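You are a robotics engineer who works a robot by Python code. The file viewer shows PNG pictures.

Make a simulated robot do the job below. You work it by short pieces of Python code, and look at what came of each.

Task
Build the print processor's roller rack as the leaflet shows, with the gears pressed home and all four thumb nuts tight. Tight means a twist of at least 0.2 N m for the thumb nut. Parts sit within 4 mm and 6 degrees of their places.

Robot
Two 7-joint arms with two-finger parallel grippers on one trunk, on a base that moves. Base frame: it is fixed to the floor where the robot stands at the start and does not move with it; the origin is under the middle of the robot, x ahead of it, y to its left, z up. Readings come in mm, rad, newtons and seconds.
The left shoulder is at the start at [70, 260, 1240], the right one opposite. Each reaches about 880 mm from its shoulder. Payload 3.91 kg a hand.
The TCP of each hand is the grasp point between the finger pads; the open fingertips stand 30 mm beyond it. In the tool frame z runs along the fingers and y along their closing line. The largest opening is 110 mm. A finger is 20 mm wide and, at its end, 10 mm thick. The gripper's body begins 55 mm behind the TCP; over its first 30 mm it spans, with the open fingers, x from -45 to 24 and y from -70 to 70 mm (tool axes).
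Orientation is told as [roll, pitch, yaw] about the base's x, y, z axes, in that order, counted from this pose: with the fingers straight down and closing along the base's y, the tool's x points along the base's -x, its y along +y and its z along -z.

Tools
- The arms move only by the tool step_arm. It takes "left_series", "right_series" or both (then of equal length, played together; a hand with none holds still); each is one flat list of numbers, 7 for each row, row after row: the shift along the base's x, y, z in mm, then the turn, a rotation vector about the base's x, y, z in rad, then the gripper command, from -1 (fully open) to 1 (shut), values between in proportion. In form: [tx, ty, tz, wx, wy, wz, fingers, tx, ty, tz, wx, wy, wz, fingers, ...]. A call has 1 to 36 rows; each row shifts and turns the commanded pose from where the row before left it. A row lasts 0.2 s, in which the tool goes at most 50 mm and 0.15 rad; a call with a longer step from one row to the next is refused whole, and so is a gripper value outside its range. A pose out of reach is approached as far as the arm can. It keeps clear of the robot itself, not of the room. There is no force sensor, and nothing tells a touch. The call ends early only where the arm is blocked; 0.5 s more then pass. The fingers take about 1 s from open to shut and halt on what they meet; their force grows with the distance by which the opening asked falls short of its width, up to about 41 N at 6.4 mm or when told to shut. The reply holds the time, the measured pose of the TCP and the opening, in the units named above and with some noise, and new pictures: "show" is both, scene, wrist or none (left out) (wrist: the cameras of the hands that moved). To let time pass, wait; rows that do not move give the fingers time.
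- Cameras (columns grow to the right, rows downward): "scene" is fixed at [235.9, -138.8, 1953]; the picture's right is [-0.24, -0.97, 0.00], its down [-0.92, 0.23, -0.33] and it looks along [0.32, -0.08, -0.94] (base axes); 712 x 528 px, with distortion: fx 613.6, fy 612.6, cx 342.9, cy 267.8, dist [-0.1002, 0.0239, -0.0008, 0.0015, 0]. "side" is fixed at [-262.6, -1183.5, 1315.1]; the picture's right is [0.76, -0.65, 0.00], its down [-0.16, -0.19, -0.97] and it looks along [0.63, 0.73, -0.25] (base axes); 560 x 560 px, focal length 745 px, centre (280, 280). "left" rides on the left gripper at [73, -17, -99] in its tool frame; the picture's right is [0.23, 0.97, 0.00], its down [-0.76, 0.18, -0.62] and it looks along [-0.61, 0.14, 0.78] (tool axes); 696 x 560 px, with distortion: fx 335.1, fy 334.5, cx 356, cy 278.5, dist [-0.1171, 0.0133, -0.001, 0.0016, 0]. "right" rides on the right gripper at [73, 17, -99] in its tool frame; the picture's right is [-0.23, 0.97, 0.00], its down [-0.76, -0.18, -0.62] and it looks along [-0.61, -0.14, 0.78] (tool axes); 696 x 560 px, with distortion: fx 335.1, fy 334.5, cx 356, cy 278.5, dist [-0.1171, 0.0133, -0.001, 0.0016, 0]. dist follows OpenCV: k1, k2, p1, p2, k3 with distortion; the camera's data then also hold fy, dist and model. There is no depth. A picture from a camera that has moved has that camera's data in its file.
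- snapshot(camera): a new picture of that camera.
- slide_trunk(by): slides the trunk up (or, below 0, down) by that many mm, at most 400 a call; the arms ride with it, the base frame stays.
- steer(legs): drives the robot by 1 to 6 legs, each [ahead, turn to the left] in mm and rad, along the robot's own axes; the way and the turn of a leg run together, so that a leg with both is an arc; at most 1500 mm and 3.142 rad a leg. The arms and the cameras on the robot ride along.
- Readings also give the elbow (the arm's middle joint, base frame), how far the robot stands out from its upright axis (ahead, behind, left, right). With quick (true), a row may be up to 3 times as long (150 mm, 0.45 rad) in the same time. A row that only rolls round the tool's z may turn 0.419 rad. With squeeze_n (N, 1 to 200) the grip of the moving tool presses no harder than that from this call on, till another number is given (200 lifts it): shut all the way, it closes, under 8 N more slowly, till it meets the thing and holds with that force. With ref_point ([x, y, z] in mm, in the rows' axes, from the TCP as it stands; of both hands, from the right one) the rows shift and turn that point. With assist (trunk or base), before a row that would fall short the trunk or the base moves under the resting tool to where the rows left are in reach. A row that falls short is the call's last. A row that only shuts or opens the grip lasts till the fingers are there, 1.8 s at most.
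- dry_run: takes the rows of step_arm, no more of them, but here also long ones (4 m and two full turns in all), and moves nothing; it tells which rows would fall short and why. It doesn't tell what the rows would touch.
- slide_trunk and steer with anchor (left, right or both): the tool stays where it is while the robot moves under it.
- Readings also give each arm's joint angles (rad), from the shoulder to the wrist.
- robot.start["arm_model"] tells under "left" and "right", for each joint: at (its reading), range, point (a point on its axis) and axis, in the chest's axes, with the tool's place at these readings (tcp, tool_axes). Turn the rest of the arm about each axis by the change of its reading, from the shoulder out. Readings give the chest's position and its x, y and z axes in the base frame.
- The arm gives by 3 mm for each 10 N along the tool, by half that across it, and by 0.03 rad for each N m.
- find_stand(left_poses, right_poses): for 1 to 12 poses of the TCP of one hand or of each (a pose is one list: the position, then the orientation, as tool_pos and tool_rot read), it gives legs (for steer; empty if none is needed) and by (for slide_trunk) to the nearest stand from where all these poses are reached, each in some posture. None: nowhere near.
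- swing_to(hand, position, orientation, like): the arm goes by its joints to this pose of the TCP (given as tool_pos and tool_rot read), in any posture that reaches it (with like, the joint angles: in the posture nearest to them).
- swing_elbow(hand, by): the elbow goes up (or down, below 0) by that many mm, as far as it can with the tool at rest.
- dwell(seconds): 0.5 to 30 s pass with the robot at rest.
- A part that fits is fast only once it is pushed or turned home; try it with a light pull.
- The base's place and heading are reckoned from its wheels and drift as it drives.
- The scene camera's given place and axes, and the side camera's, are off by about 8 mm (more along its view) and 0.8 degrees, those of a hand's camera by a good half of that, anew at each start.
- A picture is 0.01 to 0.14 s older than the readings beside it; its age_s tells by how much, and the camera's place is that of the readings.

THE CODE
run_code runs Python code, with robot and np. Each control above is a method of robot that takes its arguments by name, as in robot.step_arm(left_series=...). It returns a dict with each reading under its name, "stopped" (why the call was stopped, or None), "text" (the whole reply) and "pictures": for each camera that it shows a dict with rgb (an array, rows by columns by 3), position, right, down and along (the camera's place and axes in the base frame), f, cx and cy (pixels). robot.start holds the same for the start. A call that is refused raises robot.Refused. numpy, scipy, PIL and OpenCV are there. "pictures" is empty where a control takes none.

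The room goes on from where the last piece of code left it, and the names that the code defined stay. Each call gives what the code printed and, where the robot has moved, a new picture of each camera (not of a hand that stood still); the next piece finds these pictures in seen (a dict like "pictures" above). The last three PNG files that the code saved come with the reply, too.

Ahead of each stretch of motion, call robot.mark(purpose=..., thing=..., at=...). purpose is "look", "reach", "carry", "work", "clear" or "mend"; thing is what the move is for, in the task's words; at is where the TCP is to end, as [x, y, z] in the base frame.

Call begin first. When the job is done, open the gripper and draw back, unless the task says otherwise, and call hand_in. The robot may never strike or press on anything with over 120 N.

Request:
begin()

```text
The code runs in /workdir/runs/start0.
clock: 0.0
left_tool_pos: [301.6, 93.3, 1127.3]
left_tool_rot: [-0.002, 0.0, 0.003]
left_opening: 110.2
left_joint angles: [2.155, 0.237, -1.534, 2.487, -1.194, 0.469, -2.36]
left_elbow: [381.8, 318.1, 1445.9]
right_tool_pos: [338.5, -187.1, 1148.8]
right_tool_rot: [0.003, -0.002, -0.001]
right_opening: 110.0
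right_joint angles: [2.077, 0.548, -1.41, 2.503, -1.449, 0.59, -2.684]
right_elbow: [362.2, -429.8, 1408.4]
trunk travel left (down, up): [-750.0, 190.0]
robot x, y, heading: [1.0, 2.3, -0.005]
stands out: [466.0, 284.0, 390.0, 501.0]
chest position: [1.0, 0.5, 1240.1]
chest axes: [[1.0, 0.0, -0.0001], [0.0, 1.0, 0.0001], [0.0001, -0.0001, 1.0]]
at 0 s; pictures: scene, right, left, side
```

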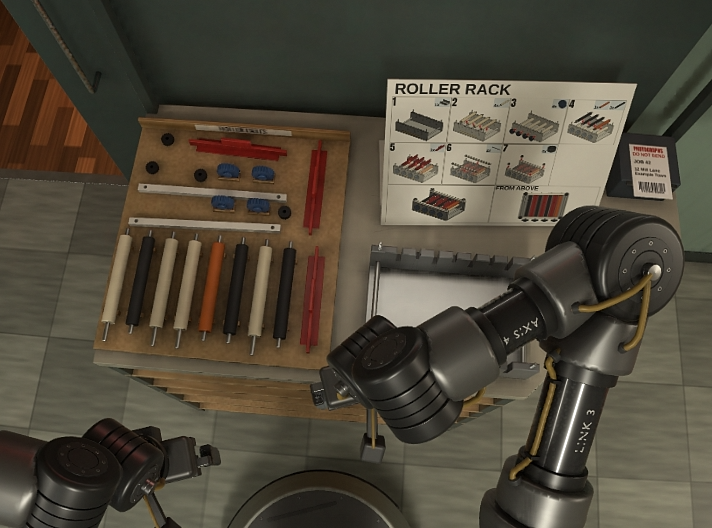

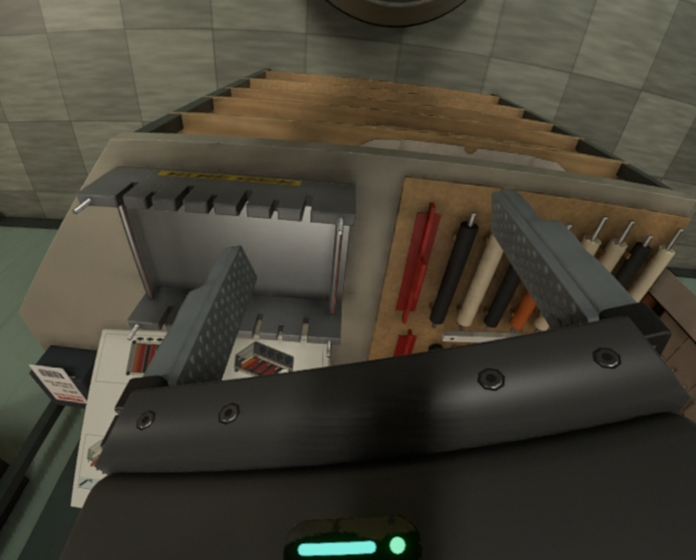

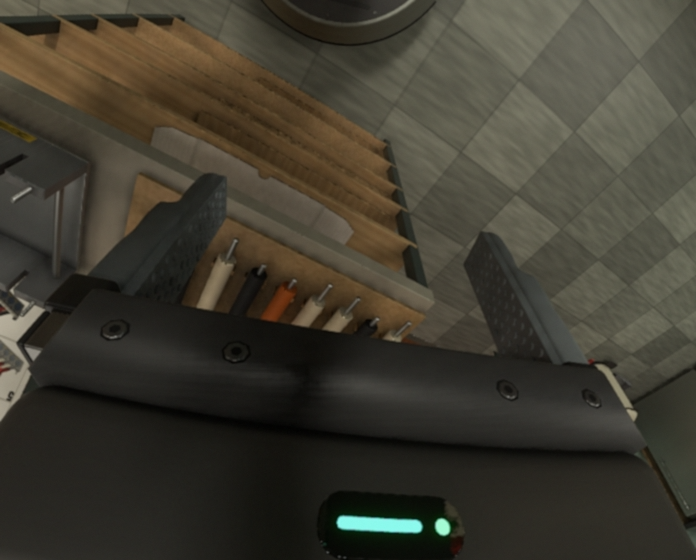

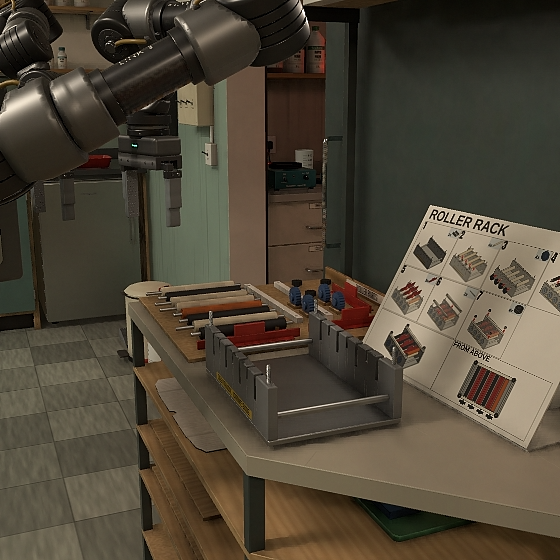

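```python
import numpy as np, cv2, os
from PIL import Image
print(os.getcwd()); print(robot.start.keys())
P=robot.start['pictures']
for k,v in P.items(): print(k,{a:b for a,b in v.items() if a!='rgb'})
print(robot.start['arm_model'])
def crop(img,box,s,name):
    x0,y0,x1,y1=box
    im=cv2.resize(np.ascontiguousarray(img[y0:y1,x0:x1]),None,fx=s,fy=s,interpolation=cv2.INTER_CUBIC)
    Image.fromarray(im).save(name)
crop(P['scene']['rgb'],(375,70,645,235),5,'a.png')
crop(P['scene']['rgb'],(90,105,360,375),4,'b.png')
crop(P['side']['rgb'],(340,195,560,455),5,'c.png')
```

```text
/workdir/runs/start0
dict_keys(['stopped', 'text', 'clock', 'left_tool_pos', 'left_tool_rot', 'left_opening', 'left_joint angles', 'left_elbow', 'right_tool_pos', 'right_tool_rot', 'right_opening', 'right_joint angles', 'right_elbow', 'trunk travel left (down, up)', 'robot x, y, heading', 'stands out', 'chest position', 'chest axes', 'pictures', 'arm_model'])
scene {'position': array([ 235.9, -138.8, 1953. ]), 'right': array([-0.2449, -0.9695,  0.    ]), 'down': array([-0.916 ,  0.2314, -0.3276]), 'along': array([ 0.3176, -0.0802, -0.9448]), 'f': 613.6, 'cx': 342.9, 'cy': 267.8, 'fy': 612.6, 'dist': array([-0.1002,  0.0239, -0.0008,  0.0015,  0.    ]), 'model': 'radial', 'age_s': 0.077}
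right {'position': array([ 265.9, -170.4, 1246.2]), 'right': array([0.2278, 0.9737, 0.0033]), 'down': array([ 0.7608, -0.18  ,  0.6236]), 'along': array([ 0.6078, -0.1396, -0.7817]), 'f': 335.1, 'cx': 356.0, 'cy': 278.5, 'fy': 334.5, 'dist': array([-0.1171,  0.0133, -0.001 ,  0.0016,  0.    ]), 'model': 'radial', 'age_s': 0.039}
left {'position': array([ 229.5,   77.6, 1225.4]), 'right': array([-0.2289,  0.9734, -0.001 ]), 'down': array([0.7616, 0.1798, 0.6226]), 'along': array([ 0.6063,  0.1417, -0.7825]), 'f': 335.1, 'cx': 356.0, 'cy': 278.5, 'fy': 334.5, 'dist': array([-0.1171,  0.0133, -0.001 ,  0.0016,  0.    ]), 'model': 'radial', 'age_s': 0.036}
side {'position': array([ -262.6, -1183.5,  1315.1]), 'right': array([ 0.757 , -0.6534,  0.    ]), 'down': array([-0.1611, -0.1866, -0.9691]), 'along': array([ 0.6332,  0.7336, -0.2465]), 'f': 744.7, 'cx': 280.0, 'cy': 280.0, 'age_s': 0.105}
{'left': {'at': [2.15513, 0.23719, -1.53397, 2.48622, -1.19346, 0.46984, -2.35951], 'range': [[-1.15192, 2.96706], [-0.40143, 2.56563], [-2.56563, 2.56563], [0.03491, 2.51327], [-1.46608, 1.46608], [-2.00713, 2.00713], [-3.00197, 3.00197]], 'point': [[69.8, 187.9, 0.1], [69.8, 260.2, 0.1], [161.8, 286.9, 61.0], [382.0, 319.0, 208.0], [277.3, 119.0, 146.1], [302.3, 94.2, 77.0], [302.3, 94.1, 22.0]], 'axis': [[0.0, -1.0, 0.0001], [-0.5518, 0.0, 0.834], [-0.8106, -0.235, -0.5363], [0.5586, -0.0358, -0.8287], [-0.6332, 0.6269, -0.4539], [0.7039, 0.7103, -0.0008], [-0.0004, 0.0015, 1.0]], 'slides': [False, False, False, False, False, False, False], 'tcp': [302.3, 93.9, -113.0], 'tool_axes': [[-1.0, -0.0013, -0.0004], [-0.0013, 1.0, -0.0015], [0.0004, -0.0015, -1.0]]}, 'right': {'at': [2.07642, 0.54751, -1.41023, 2.50228, -1.4481, 0.5901, -2.68397], 'range': [[-1.15192, 2.96706], [-0.40143,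 2.56563], [-2.56563, 2.56563], [0.03491, 2.51327], [-1.46608, 1.46608], [-2.00713, 2.00713], [-3.00197, 3.00197]], 'point': [[69.8, -187.7, 0.1], [69.8, -260.1, 0.1], [154.6, -319.2, 47.1], [364.0, -430.9, 168.7], [299.5, -205.9, 162.8], [338.3, -186.7, 98.5], [338.4, -186.5, 43.5]], 'axis': [[0.0, -1.0, 0.0001], [0.4845, -0.0001, -0.8748], [0.747, -0.5205, 0.4137], [-0.551, -0.1365, 0.8233], [0.7443, 0.3658, 0.5588], [-0.442, 0.897, 0.0015], [0.0018, 0.0026, -1.0]], 'slides': [False, False, False, False, False, False, False], 'tcp': [338.7, -186.2, -91.5], 'tool_axes': [[-1.0, -0.0002, -0.0018], [-0.0002, 1.0, 0.0026], [0.0018, 0.0026, -1.0]]}}
at 0 s; pictures: a.png, b.png, c.png
```

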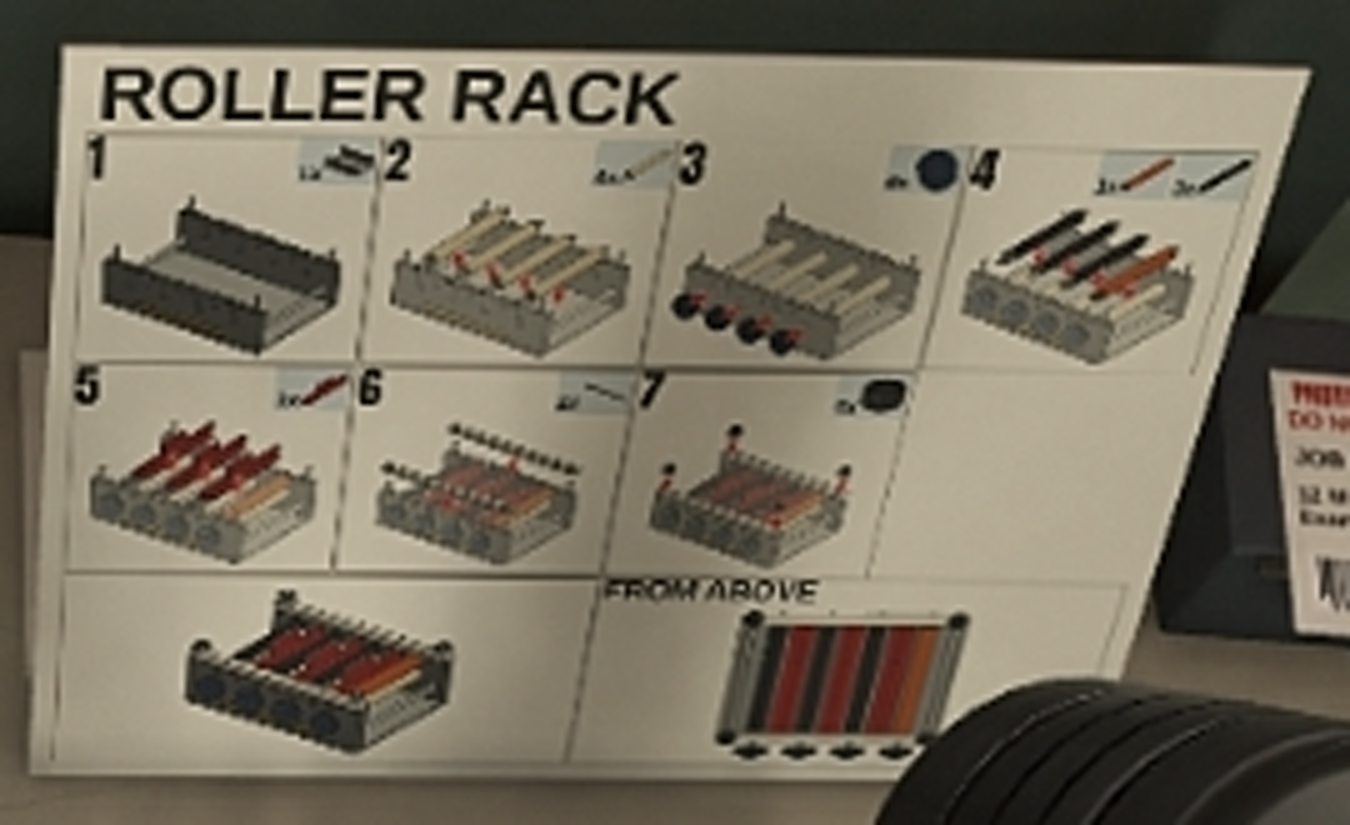

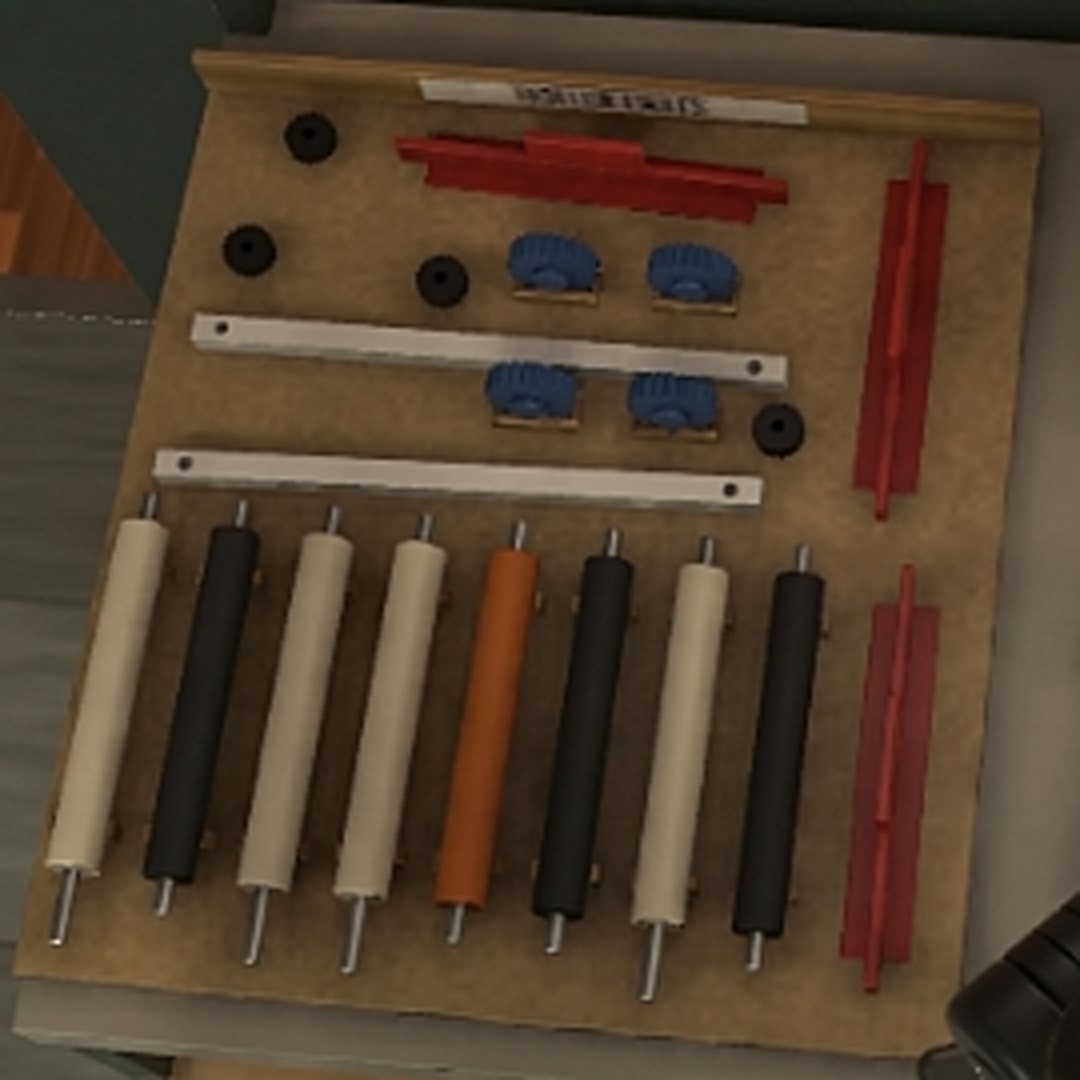

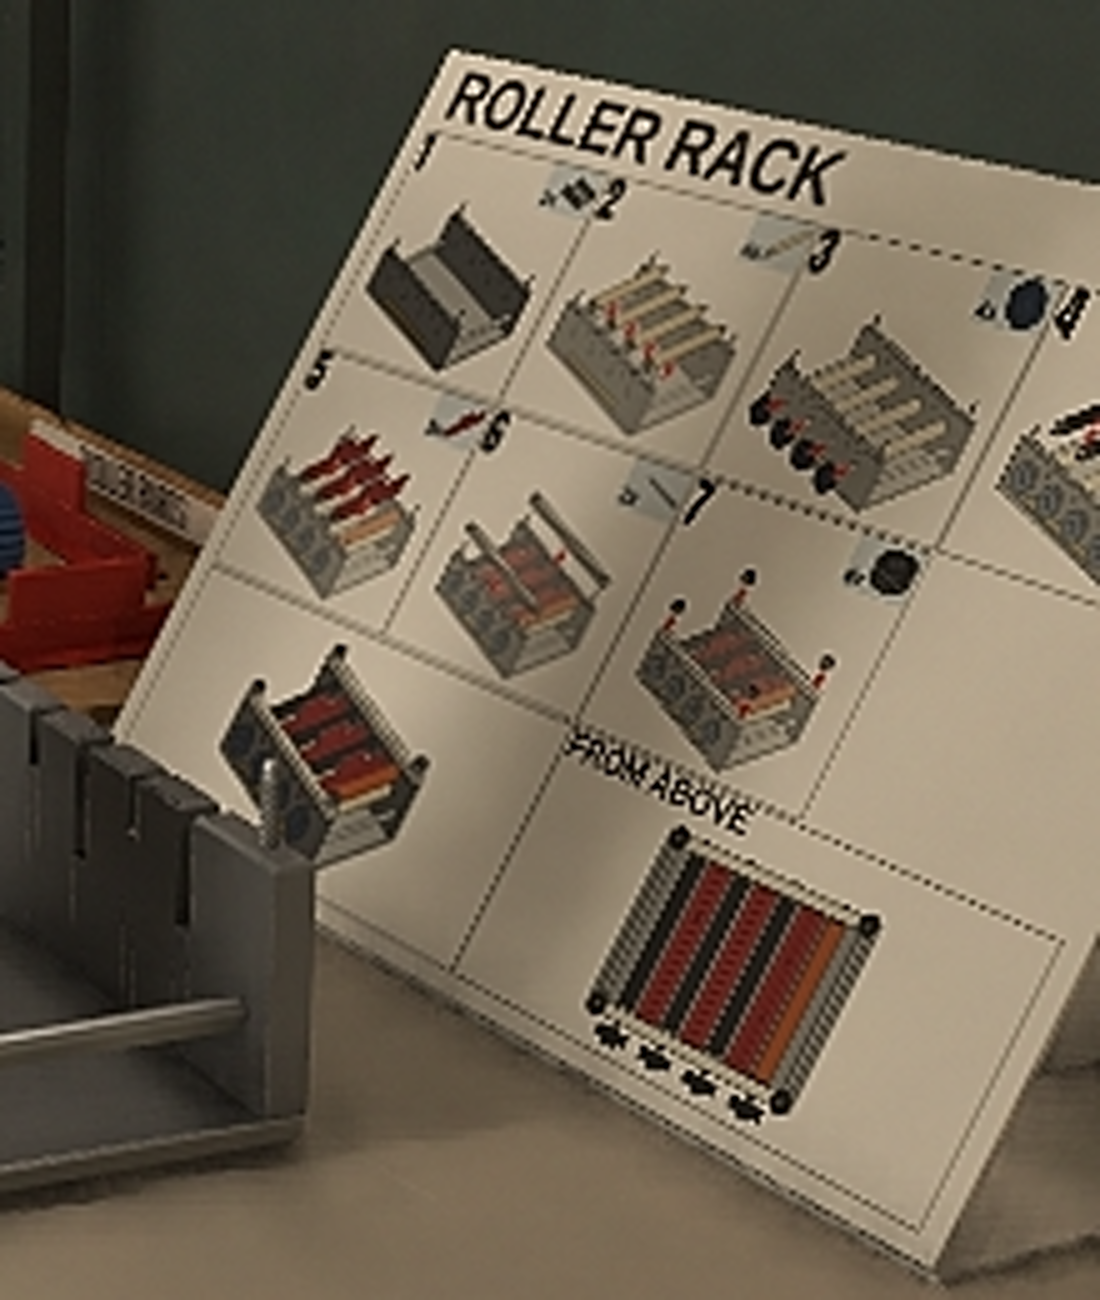

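```python
def snap(cam,n=6):
    ims=[]
    for i in range(n):
        r=robot.snapshot(camera=cam); p=r['pictures'][cam]; ims.append(p['rgb'].astype(np.float32))
    p=dict(p); p['rgb']=np.clip(np.mean(ims,0)+0.5,0,255).astype(np.uint8); p['reading']={k:v for k,v in r.items() if k not in('pictures','text')}
    return p
S0={c:snap(c,8) for c in ['scene','side','left','right']}
def gam(img,g=0.7): return (255*(img/255.)**g).astype(np.uint8)
crop(gam(S0['side']['rgb']),(190,295,420,455),6,'a.png')
crop(gam(S0['right']['rgb']),(60,150,370,370),4,'b.png')
crop(gam(S0['side']['rgb']),(130,255,390,370),5,'c.png')
print(S0['right']['reading'])
```

```text
{'stopped': None, 'taken': ''}
at 0 s; pictures: a.png, b.png, c.png
```

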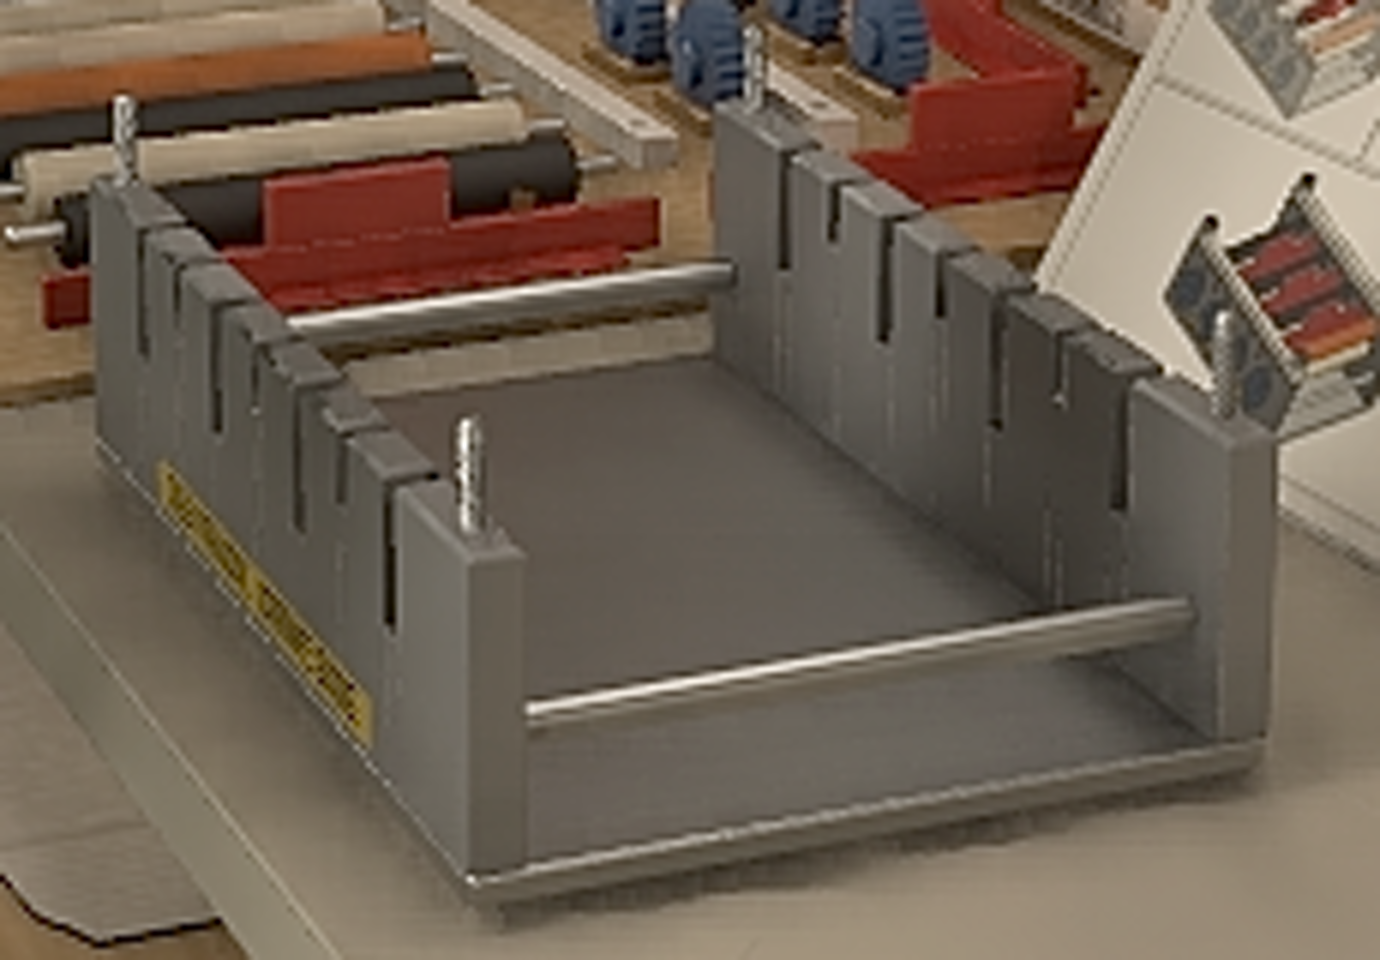

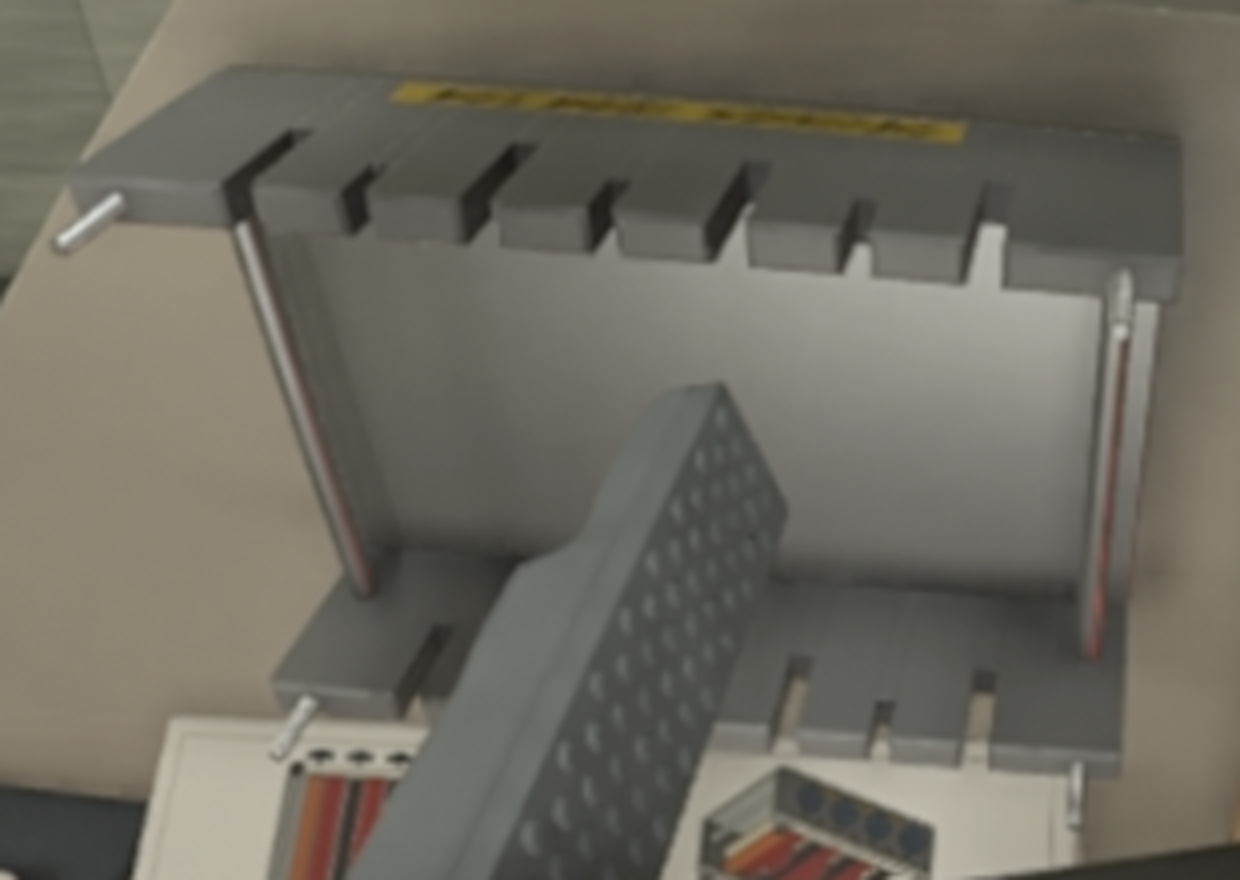

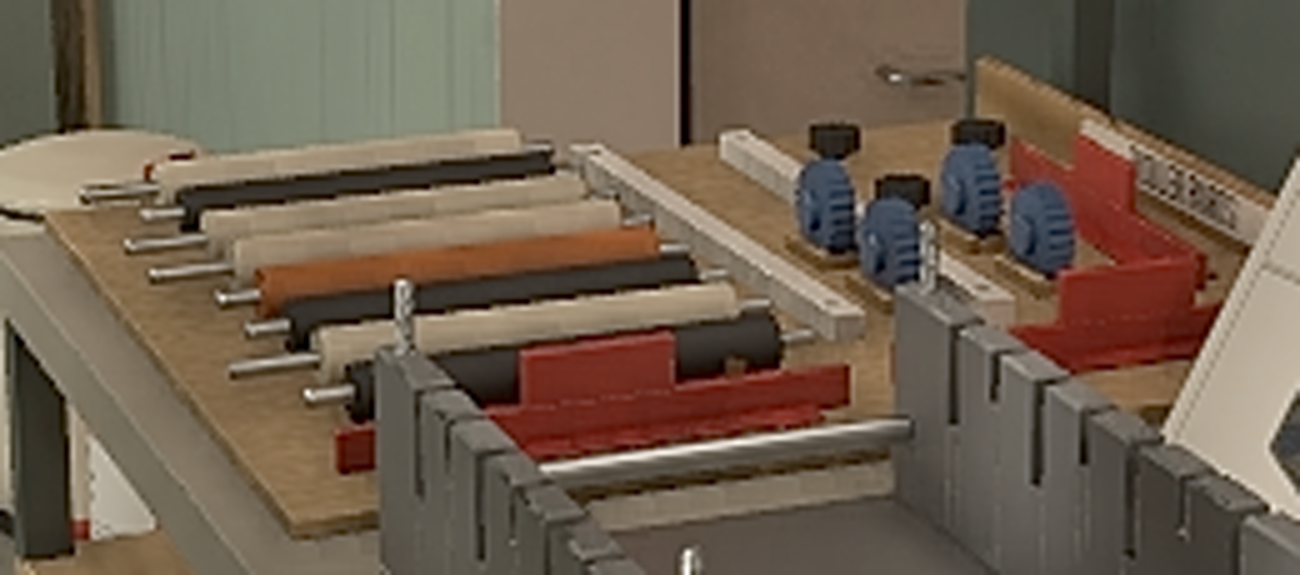

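```python
from scipy.spatial.transform import Rotation as Rot
from scipy.optimize import least_squares
def camR(p):
    R=np.array([p['right'],p['down'],p['along']],float)
    u,s,vt=np.linalg.svd(R); return u@vt
def camK(p): return np.array([[p['f'],0,p['cx']],[0,p.get('fy',p['f']),p['cy']],[0,0,1.]])
def camD(p): return np.array(p.get('dist',np.zeros(5)),float)
def proj(p,X):
    X=np.atleast_2d(np.array(X,float)); R=p['R'] if 'R' in p else camR(p)
    c=(X-p['position'])@R.T; x=c[:,0]/c[:,2]; y=c[:,1]/c[:,2]
    k1,k2,p1,p2,k3=camD(p); r2=x*x+y*y; d=1+k1*r2+k2*r2**2+k3*r2**3
    xd=x*d+2*p1*x*y+p2*(r2+2*x*x); yd=y*d+p1*(r2+2*y*y)+2*p2*x*y
    return np.c_[p['f']*xd+p['cx'],p.get('fy',p['f'])*yd+p['cy']]
def ray(p,uv):
    uv=np.array(uv,float).reshape(-1,1,2)
    n=cv2.undistortPointsIter(uv,camK(p),camD(p),None,None,(3,100,1e-10)).reshape(-1,2)
    R=p['R'] if 'R' in p else camR(p)
    d=np.c_[n,np.ones(len(n))]@R
    return d/np.linalg.norm(d,axis=1)[:,None]
def onz(p,uv,z):
    d=ray(p,uv); t=(z-p['position'][2])/d[:,2]; return p['position']+d*t[:,None]
def tri(obs):
    A=np.zeros((3,3));b=np.zeros(3)
    for p,uv in obs:
        d=ray(p,uv)[0]; M=np.eye(3)-np.outer(d,d); A+=M; b+=M@p['position']
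    X=np.linalg.solve(A,b); return X,[np.round(proj(p,X)[0]-uv,1) for p,uv in obs]
def gcrop(img,box,s,name=None,g=0.75,step=10,pts=None,lines=None):
    x0,y0,x1,y1=box
    im=cv2.resize(np.ascontiguousarray(gam(img,g)[y0:y1,x0:x1]),None,fx=s,fy=s,interpolation=cv2.INTER_CUBIC)
    f=lambda u,v:(int(round(((u-x0+0.5)*s-0.5)*16)),int(round(((v-y0+0.5)*s-0.5)*16)))
    if step:
      for u in range((x0//step+1)*step,x1,step):
        a=f(u,y0)[0]//16; cv2.line(im,(a,0),(a,8),(255,255,0),1); cv2.putText(im,str(u),(a-12,20),0,0.35,(255,255,0),1)
      for v in range((y0//step+1)*step,y1,step):
        a=f(x0,v)[1]//16; cv2.line(im,(0,a),(8,a),(255,255,0),1); cv2.putText(im,str(v),(10,a+4),0,0.35,(255,255,0),1)
    if lines is not None:
        for L in lines:
            L=np.array(L)
            if np.all(np.abs(L)<5000): cv2.polylines(im,[np.array([f(*q) for q in L],np.int32)],False,(0,255,0),1,cv2.LINE_AA,4)
    if pts is not None:
        for q in pts:
            if np.all(np.abs(q)<5000): cv2.circle(im,f(*q),32,(0,255,255),1,cv2.LINE_AA,4)
    if name: Image.fromarray(im).save(name)
    return im
def un(box,s,x,y): return np.array([box[0]+(x+0.5)/s-0.5, box[1]+(y+0.5)/s-0.5])
gcrop(S0['scene']['rgb'],(355,230,565,390),6,'a.png')
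gcrop(S0['left']['rgb'],(0,110,440,350),3,'b.png',step=20)
gcrop(S0['right']['rgb'],(370,170,696,370),4,'c.png',step=20)
sd=lambda x,y:un((190,295),6,x,y); rr=lambda x,y:un((60,150),4,x,y)
for a,b in [((470,420),(60,243)),((470,530),(118,200)),((1225,315),(277,750)),((1225,415),(308,703)),((125,97),(1121,330)),((125,183),(1125,272)),((755,27),(1075,822)),((755,105),(1077,768))]:
    print(tri([(S0['side'],sd(*a)),(S0['right'],rr(*b))]))
```

```text
(array([ 331.59671888, -473.59316598,  965.91779708]), [array([ 1.4, -1.1]), array([ 0.3, -2.4])])
(array([ 331.61889378, -474.13504965,  940.44966165]), [array([ 1.8, -1.3]), array([ 0.3, -2.7])])
(array([ 508.90577392, -536.67835691,  966.5132284 ]), [array([ 0.8, -1.2]), array([ 0.3, -1.5])])
(array([ 509.69658057, -537.99291962,  942.52473142]), [array([ 1.3, -1.7]), array([ 0.4, -2.1])])
(array([ 420.75353499, -220.97362857,  965.92402924]), [array([ 1.7, -1.1]), array([ 0.6, -3.5])])
(array([ 419.51770801, -220.64580532,  940.83339553]), [array([ 1.3, -0.8]), array([ 0.5, -2.5])])
(array([ 596.92055995, -283.79340586,  966.89392916]), [array([ 0.8, -1.1]), array([ 0.2, -1.9])])
(array([ 596.85105275, -284.44178608,  943.56846359]), [array([ 0.9, -1.1]), array([ 0.2, -1.8])])
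at 0 s; pictures: a.png, b.png, c.png
```

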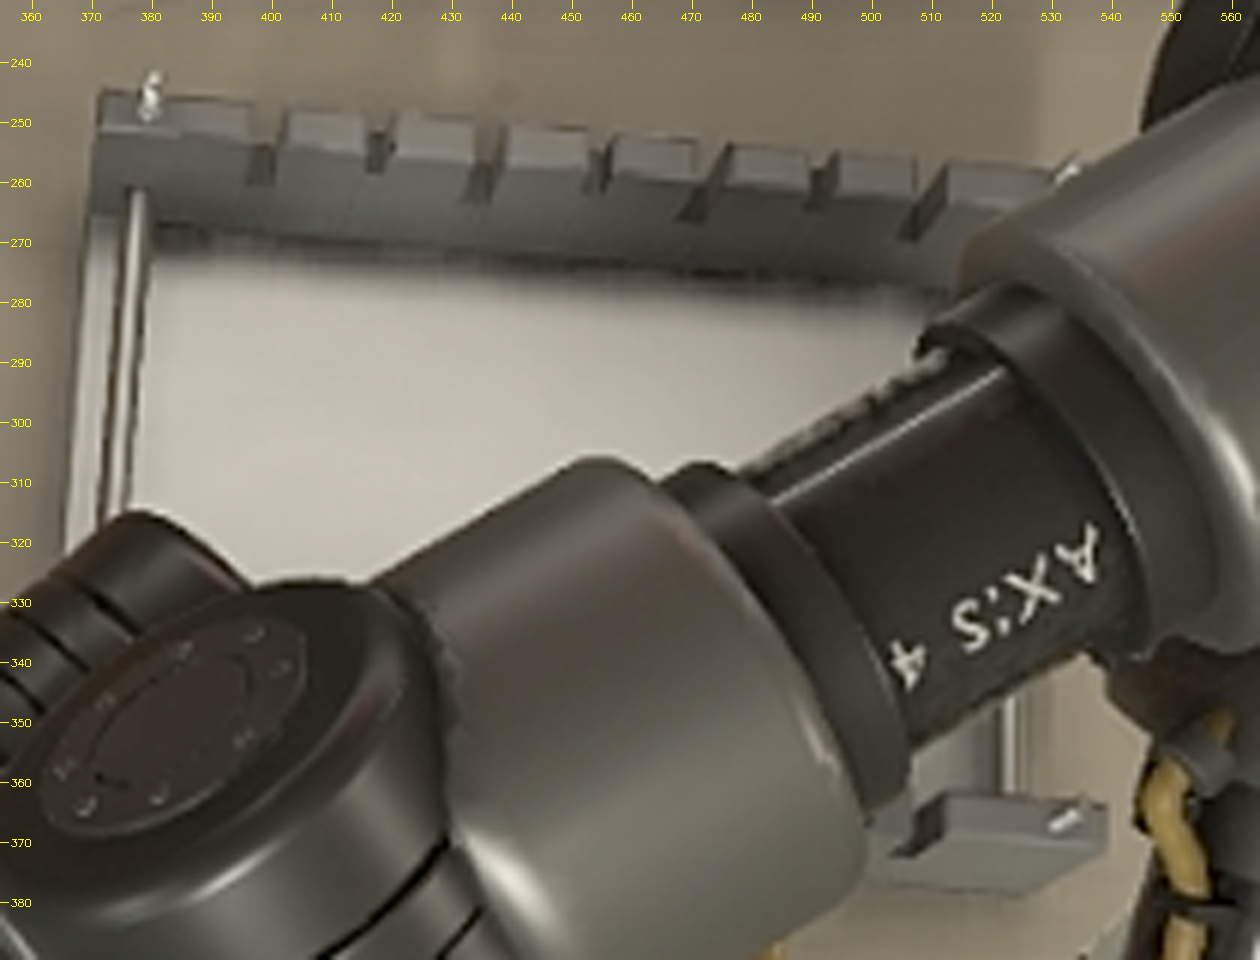

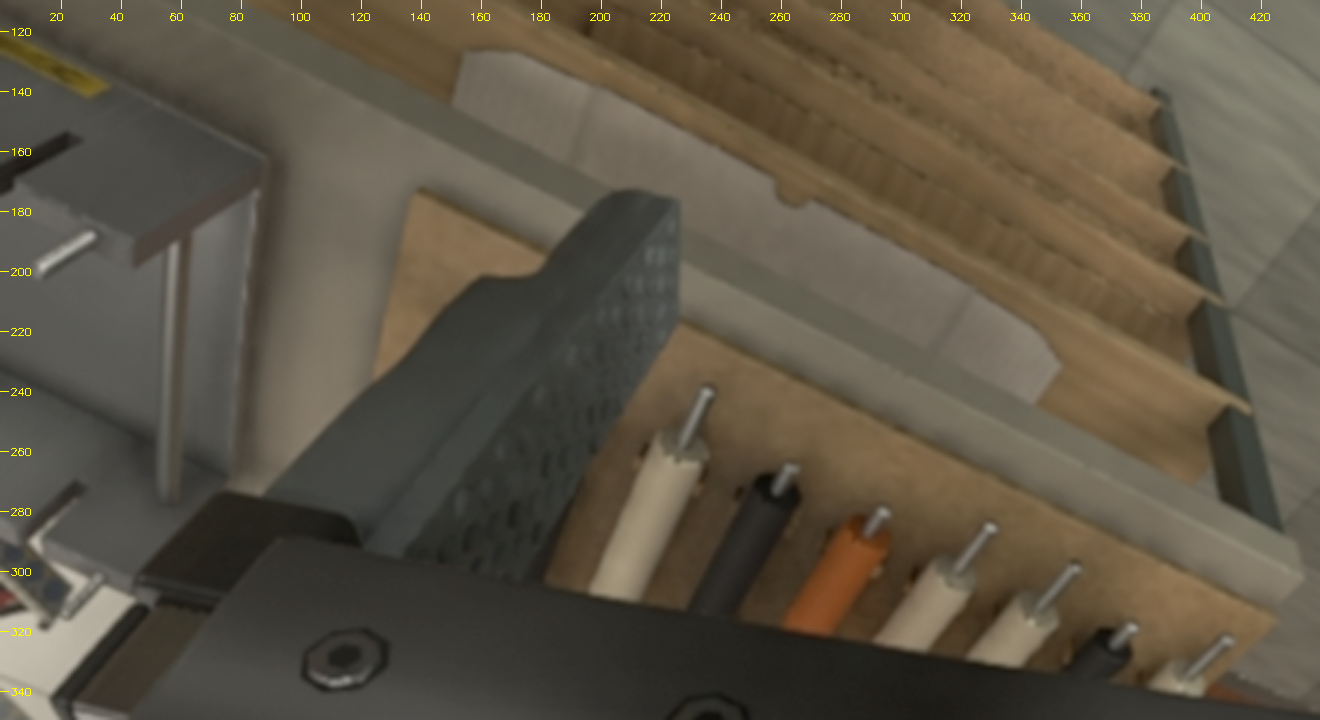

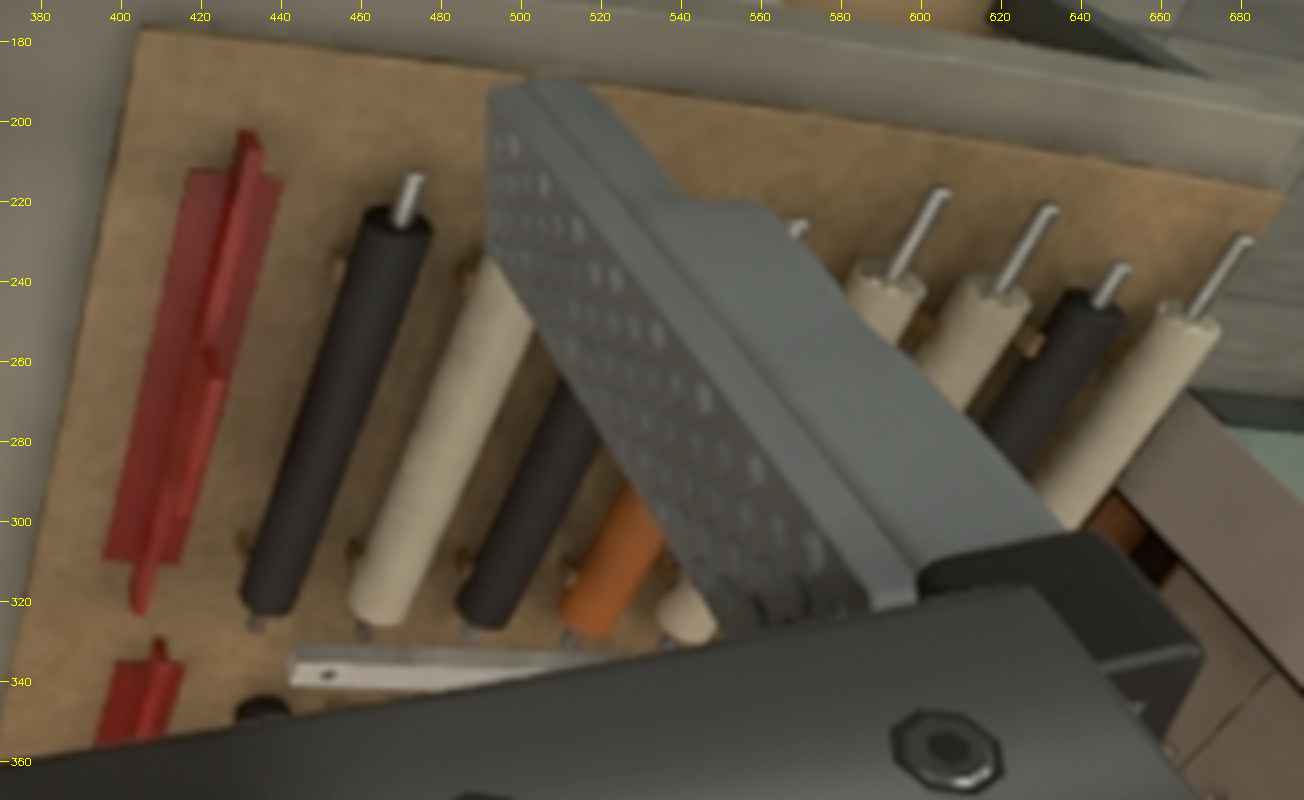

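```python
for i in range(4):
    r=robot.snapshot(camera='right'); p=r['pictures']['right']; print(p['position'],p['right'],p['along'],p['age_s'])
print(r['text'])
R0=np.diag([-1.,1,-1])
def toolR(rpy): return Rot.from_euler('xyz',rpy).as_matrix()@R0
for h in ['left','right']:
    p=S0[h]; Rt=toolR(robot.start[h+'_tool_rot']); t=np.array(robot.start[h+'_tool_pos'])
    print(h,Rt.T@(p['position']-t), (camR(p)@Rt).round(4))
    pts=[t+Rt@np.array([x,y,30]) for x in(-10,10) for y in(-55,55,-65,65)]
    uv=proj(p,pts); print(uv.round(1))
    a=gcrop(p['rgb'],(160,160,280,330) if h=='left' else (170,230,290,400),5,pts=uv)
    b=gcrop(p['rgb'],(450,215,570,385) if h=='left' else (475,175,595,345),5,pts=uv)
    Image.fromarray(np.hstack([a,b])).save(h+'.png')
```

```text
[ 265.9 -170.4 1246.2] [0.2278 0.9737 0.0033] [ 0.6078 -0.1396 -0.7817] 0.039
[ 265.9 -170.4 1246.2] [0.2278 0.9737 0.0033] [ 0.6078 -0.1396 -0.7817] 0.039
[ 265.9 -170.4 1246.2] [0.2278 0.9737 0.0033] [ 0.6078 -0.1396 -0.7817] 0.039
[ 265.9 -170.4 1246.2] [0.2278 0.9737 0.0033] [ 0.6078 -0.1396 -0.7817] 0.039
taken
left [ 72.14677548 -15.67979858 -98.06883656] [[ 2.260e-01  9.741e-01 -9.000e-04]
 [-7.621e-01  1.762e-01 -6.230e-01]
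 [-6.067e-01  1.415e-01  7.822e-01]]
[[226.8 223.8]
 [460.  268.7]
 [204.4 219.7]
 [478.6 272.4]
 [227.1 181.8]
 [478.  234. ]
 [202.9 177.3]
 [497.6 238.5]]
right [ 72.42171859  16.91995152 -97.49471738] [[-2.268e-01  9.739e-01  1.000e-04]
 [-7.622e-01 -1.774e-01 -6.226e-01]
 [-6.064e-01 -1.413e-01  7.825e-01]]
[[249.9 270.6]
 [483.2 225.4]
 [231.5 274.3]
 [505.8 221.2]
 [231.8 236.2]
 [482.8 183.3]
 [212.4 240.7]
 [507.2 178.7]]
at 0 s; pictures: left.png, right.png
```

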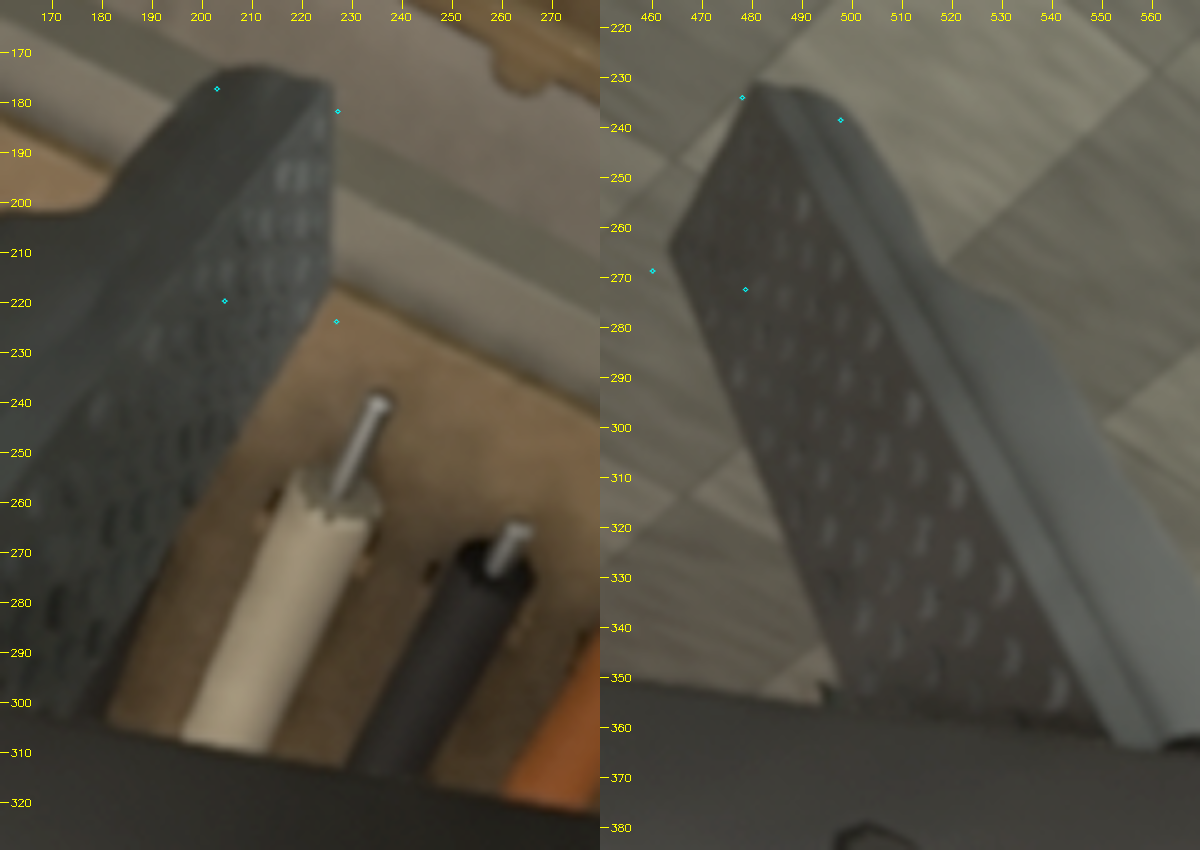

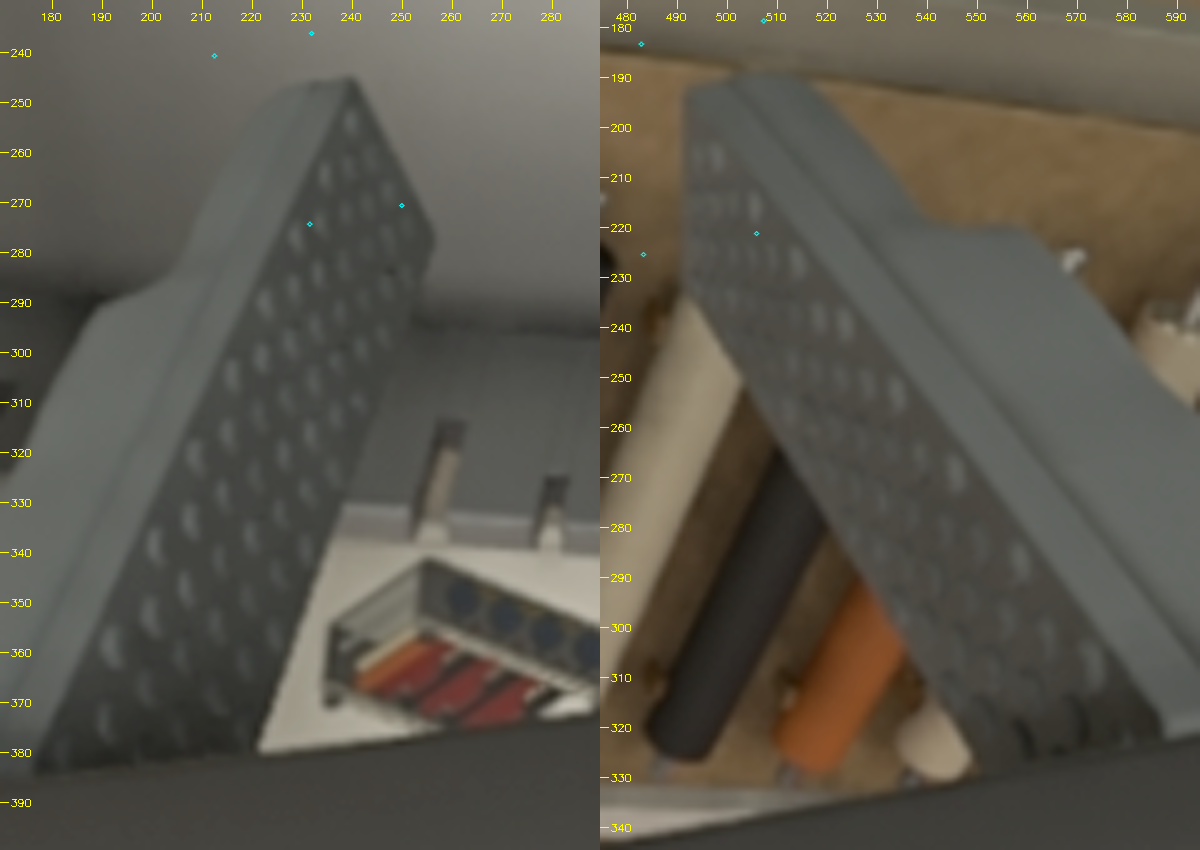

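```python
CAMS=['scene','side','left','right']
MOUNT={}
for h,sg in(('left',-1),('right',1)):
    r_=np.array([-0.2272*sg,0.9738,0]); a_=np.array([-0.6065,-0.1414*sg,0.7824]); d_=np.cross(a_,r_)
    M=np.array([r_,d_,a_]); u,s,vt=np.linalg.svd(M); MOUNT[h]=(u@vt,np.array([72.6,16.6*sg,-98.5]))
def corr(p,c):
    q=dict(p); R=camR(p); q['R']=Rot.from_rotvec(c[3:]).as_matrix()@R; q['position']=p['position']+R.T@c[:3]; return q
def toolcam(h):
    q={k:v for k,v in S0[h].items() if k!='rgb'}; M,t=MOUNT[h]; q['right'],q['down'],q['along']=M; q['position']=t; return q
OBS=[]  # (cam name, picture, point name, uv, sigma)
def add(cam,p,box,s,d,sig=0.5):
    for k,xy in d.items(): OBS.append((cam,p,k,un(box,s,*xy),sig))
add('scene',S0['scene'],(90,105),4,dict(f1=(57,943),f2=(162,912),f3=(252,962),f4=(348,971),f5=(454,941),f6=(554,951),f7=(647,998),f8=(754,968),tFL=(16,974),b5=(520,522),b6=(614,530),b7=(708,538),b8=(804,546),b1=(152,493),h1R=(730,490),h2R=(754,367),h1L=(185,463),h2L=(221,327)))
add('side',S0['side'],(130,255),5,dict(f1=(84,193),f2=(143,215),f3=(127,246),f4=(152,274),f5=(219,298),f6=(248,329),f7=(232,371),f8=(307,396),tFL=(47,211),tFR=(297,527),b5=(689,249),b6=(728,275),b7=(770,304),b8=(814,335),b1=(551,147),h1R=(831,303),h2R=(982,290),h1L=(592,148),h2L=(742,133)))
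add('right',S0['right'],(370,170),4,dict(f8=(415,177),f6=(800,224),f4=(942,191),f3=(1049,208),f2=(1122,267),f1=(1245,240),tFR=(141,29),tFL=(1281,192),h1R=(328,674)))
add('left',S0['left'],(0,110),3,dict(f7=(708,390),f6=(790,467),f5=(883,511),f4=(990,526),f3=(1074,566),f2=(1131,627),f1=(1227,639),tFR=(416,188),tFL=(1276,621),sFLt=(41,271),sFLb=(93,236),sBLb=(103,578)))
add('scene',S0['scene'],(355,230),6,dict(sBLb=(150,113),sBLt=(155,76),sBRt=(1078,160),sBRb=(1057,180),sFRb=(1054,828),sFRt=(1078,812)),0.6)
add('side',S0['side'],(190,295),6,dict(sFRt=(470,418),sFRb=(470,530),sBRt=(1225,313),sBRb=(1225,415),sFLt=(125,96),sFLb=(125,183),sBLt=(755,26),sBLb=(755,105)))
add('right',S0['right'],(60,150),4,dict(sFRt=(60,243),sFRb=(118,200),sBRt=(277,750),sBRb=(308,703),sFLt=(1121,330),sFLb=(1125,272),sBLt=(1075,822),sBLb=(1077,768)),0.7)
FING=[('left',(10,-55.1,30),(226.3,176)),('left',(-10,-55.1,30),(226,217.5)),('left',(10,55.1,30),(481,231)),('left',(-10,55.1,30),(463,264)),
('right',(10,-55,30),(240,244.8)),('right',(-10,-55,30),(256.8,277.5)),('right',(10,55,30),(491.5,192.3)),('right',(-10,55,30),(491.2,232.5))]
def BA(OBS,verbose=True):
    names=sorted({o[2] for o in OBS}); idx={n:i for i,n in enumerate(names)}
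    X0=np.array([tri([(o[1],o[3]) for o in OBS if o[2]==n])[0] for n in names])
    pri=np.array([[5,5,8,.008,.008,.008]]*2+[[2.5,2.5,4,.005,.005,.005]]*2)
    groups={}
    for o in OBS: groups.setdefault(id(o[1]),[]).append(o)
    def res(x):
        C=x[:24].reshape(4,6); X=x[24:].reshape(-1,3); r=[(C/pri).ravel()]
        for g in groups.values():
            q=corr(g[0][1],C[CAMS.index(g[0][0])])
            r.append(((proj(q,X[[idx[o[2]] for o in g]])-np.array([o[3] for o in g]))/np.array([o[4] for o in g])[:,None]).ravel())
        for h,Xt,uv in FING: r.append((proj(corr(toolcam(h),C[CAMS.index(h)]),Xt)[0]-uv)/1.0)
        return np.concatenate(r)
    s=least_squares(res,np.r_[np.zeros(24),X0.ravel()],loss='soft_l1',x_scale='jac')
    C=s.x[:24].reshape(4,6); X=s.x[24:].reshape(-1,3)
    cov=np.linalg.inv(s.jac.T@s.jac); sdv=np.sqrt(np.diag(cov))
    if verbose:
        print('rms',np.sqrt(np.mean(s.fun[24:]**2))); print(C.round(4)); print(sdv[:24].reshape(4,6).round(4)); print('fing',s.fun[-2*len(FING):].round(1))
        for n in names: print(n,X[idx[n]].round(1),sdv[24:].reshape(-1,3)[idx[n]].round(1))
    return dict(zip(CAMS,C)),{n:X[idx[n]] for n in names}
np.set_printoptions(suppress=True,linewidth=170)
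CC,PT=BA(OBS)
for a,b in [('sFLb','sFRb'),('sBLb','sBRb'),('sFLb','sBLb'),('sFRb','sBRb'),('h1L','h1R'),('h2L','h2R'),('tFL','tFR'),('f1','b1'),('f7','b7'),('f8','b8'),('f5','b5')]:
    d=PT[b]-PT[a]; print(a,b,np.linalg.norm(d).round(1),np.degrees(np.arctan2(d[1],d[0])).round(2))
```

```text
rms 4.512527507704846
[[-3.4704 -0.7977 -1.4694  0.0013  0.0061 -0.0013]
 [-0.9912  1.513  -2.894   0.0003 -0.0044 -0.0035]
 [ 1.526   1.9534  2.7866  0.001   0.0071  0.0054]
 [-4.2859 -3.7579  0.684  -0.0018 -0.0062 -0.0009]]
[[4.7584 4.1405 3.4651 0.004  0.0043 0.0027]
 [3.494  3.8895 6.3152 0.0031 0.0028 0.0049]
 [0.6224 0.6322 0.5833 0.0034 0.0034 0.0023]
 [0.558  0.622  0.5954 0.0037 0.0031 0.0023]]
fing [ 0.2 -0.8  0.2  0.6  0.1 -0.9 -0.4  1.5 -0.3 -0.9  0.4  0.4 -0.  -0.3 -0.2  0.8]
b1 [784.9 165.6 869.7] [3.6 2.1 3.3]
b5 [725.   -7.2 868.4] [3.  1.6 2.9]
b6 [709.3 -50.7 869.4] [2.8 1.5 2.8]
b7 [694.3 -93.8 869.6] [2.7 1.5 2.8]
b8 [ 679.  -137.4  869.8] [2.6 1.5 2.7]
f1 [573.  238.4 870.4] [2.6 2.1 3. ]
f2 [574.9 188.6 870.7] [2.5 1.8 2.8]
f3 [542.6 151.4 870.4] [2.2 1.5 2.7]
f4 [527.7 108.5 870.3] [2.  1.3 2.5]
f5 [529.7  59.2 871. ] [2.  1.1 2.5]
f6 [514.5  16.2 872.1] [1.9 1.1 2.6]
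f7 [483.1 -21.2 869.5] [1.7 1.  2.3]
f8 [484.4 -70.9 871.1] [1.7 1.  2.4]
h1L [795.6 147.3 871. ] [3.6 2.1 3.3]
h1R [ 715.4 -109.1  869.7] [2.8 1.4 2.7]
h2L [864.7 119.6 871.7] [4.  2.1 3.4]
h2R [ 777.2 -133.6  868.2] [3.1 1.6 3. ]
sBLb [ 598.7 -286.8  939. ] [2.1 1.4 2.2]
sBLt [ 599.  -286.8  962.9] [2.1 1.4 2.1]
sBRb [ 510.2 -541.   938.1] [1.8 2.4 2.3]
sBRt [ 509.3 -539.7  962.8] [1.7 2.4 2.2]
sFLb [ 419.2 -223.3  938.3] [1.3 1.  1.8]
sFLt [ 420.3 -223.7  963.1] [1.2 1.  1.7]
sFRb [ 330.6 -476.2  937.4] [1.3 2.  1.9]
sFRt [ 330.7 -475.6  963.3] [1.2 2.  1.8]
tFL [567.7 264.6 855.6] [2.8 2.3 3.4]
tFR [ 424.7 -147.8  854.5] [1.4 1.  2.1]
sFLb sFRb 267.9 -109.3
sBLb sBRb 269.2 -109.2
sFLb sBLb 190.4 -19.46
sFRb sBRb 190.9 -19.84
h1L h1R 268.7 -107.37
h2L h2R 267.9 -109.06
tFL tFR 436.5 -109.13
f1 b1 224.0 -18.96
f7 b7 223.3 -18.95
f8 b8 205.7 -18.87
f5 b5 206.3 -18.79
at 0 s; pictures: none, as the robot has not moved
```

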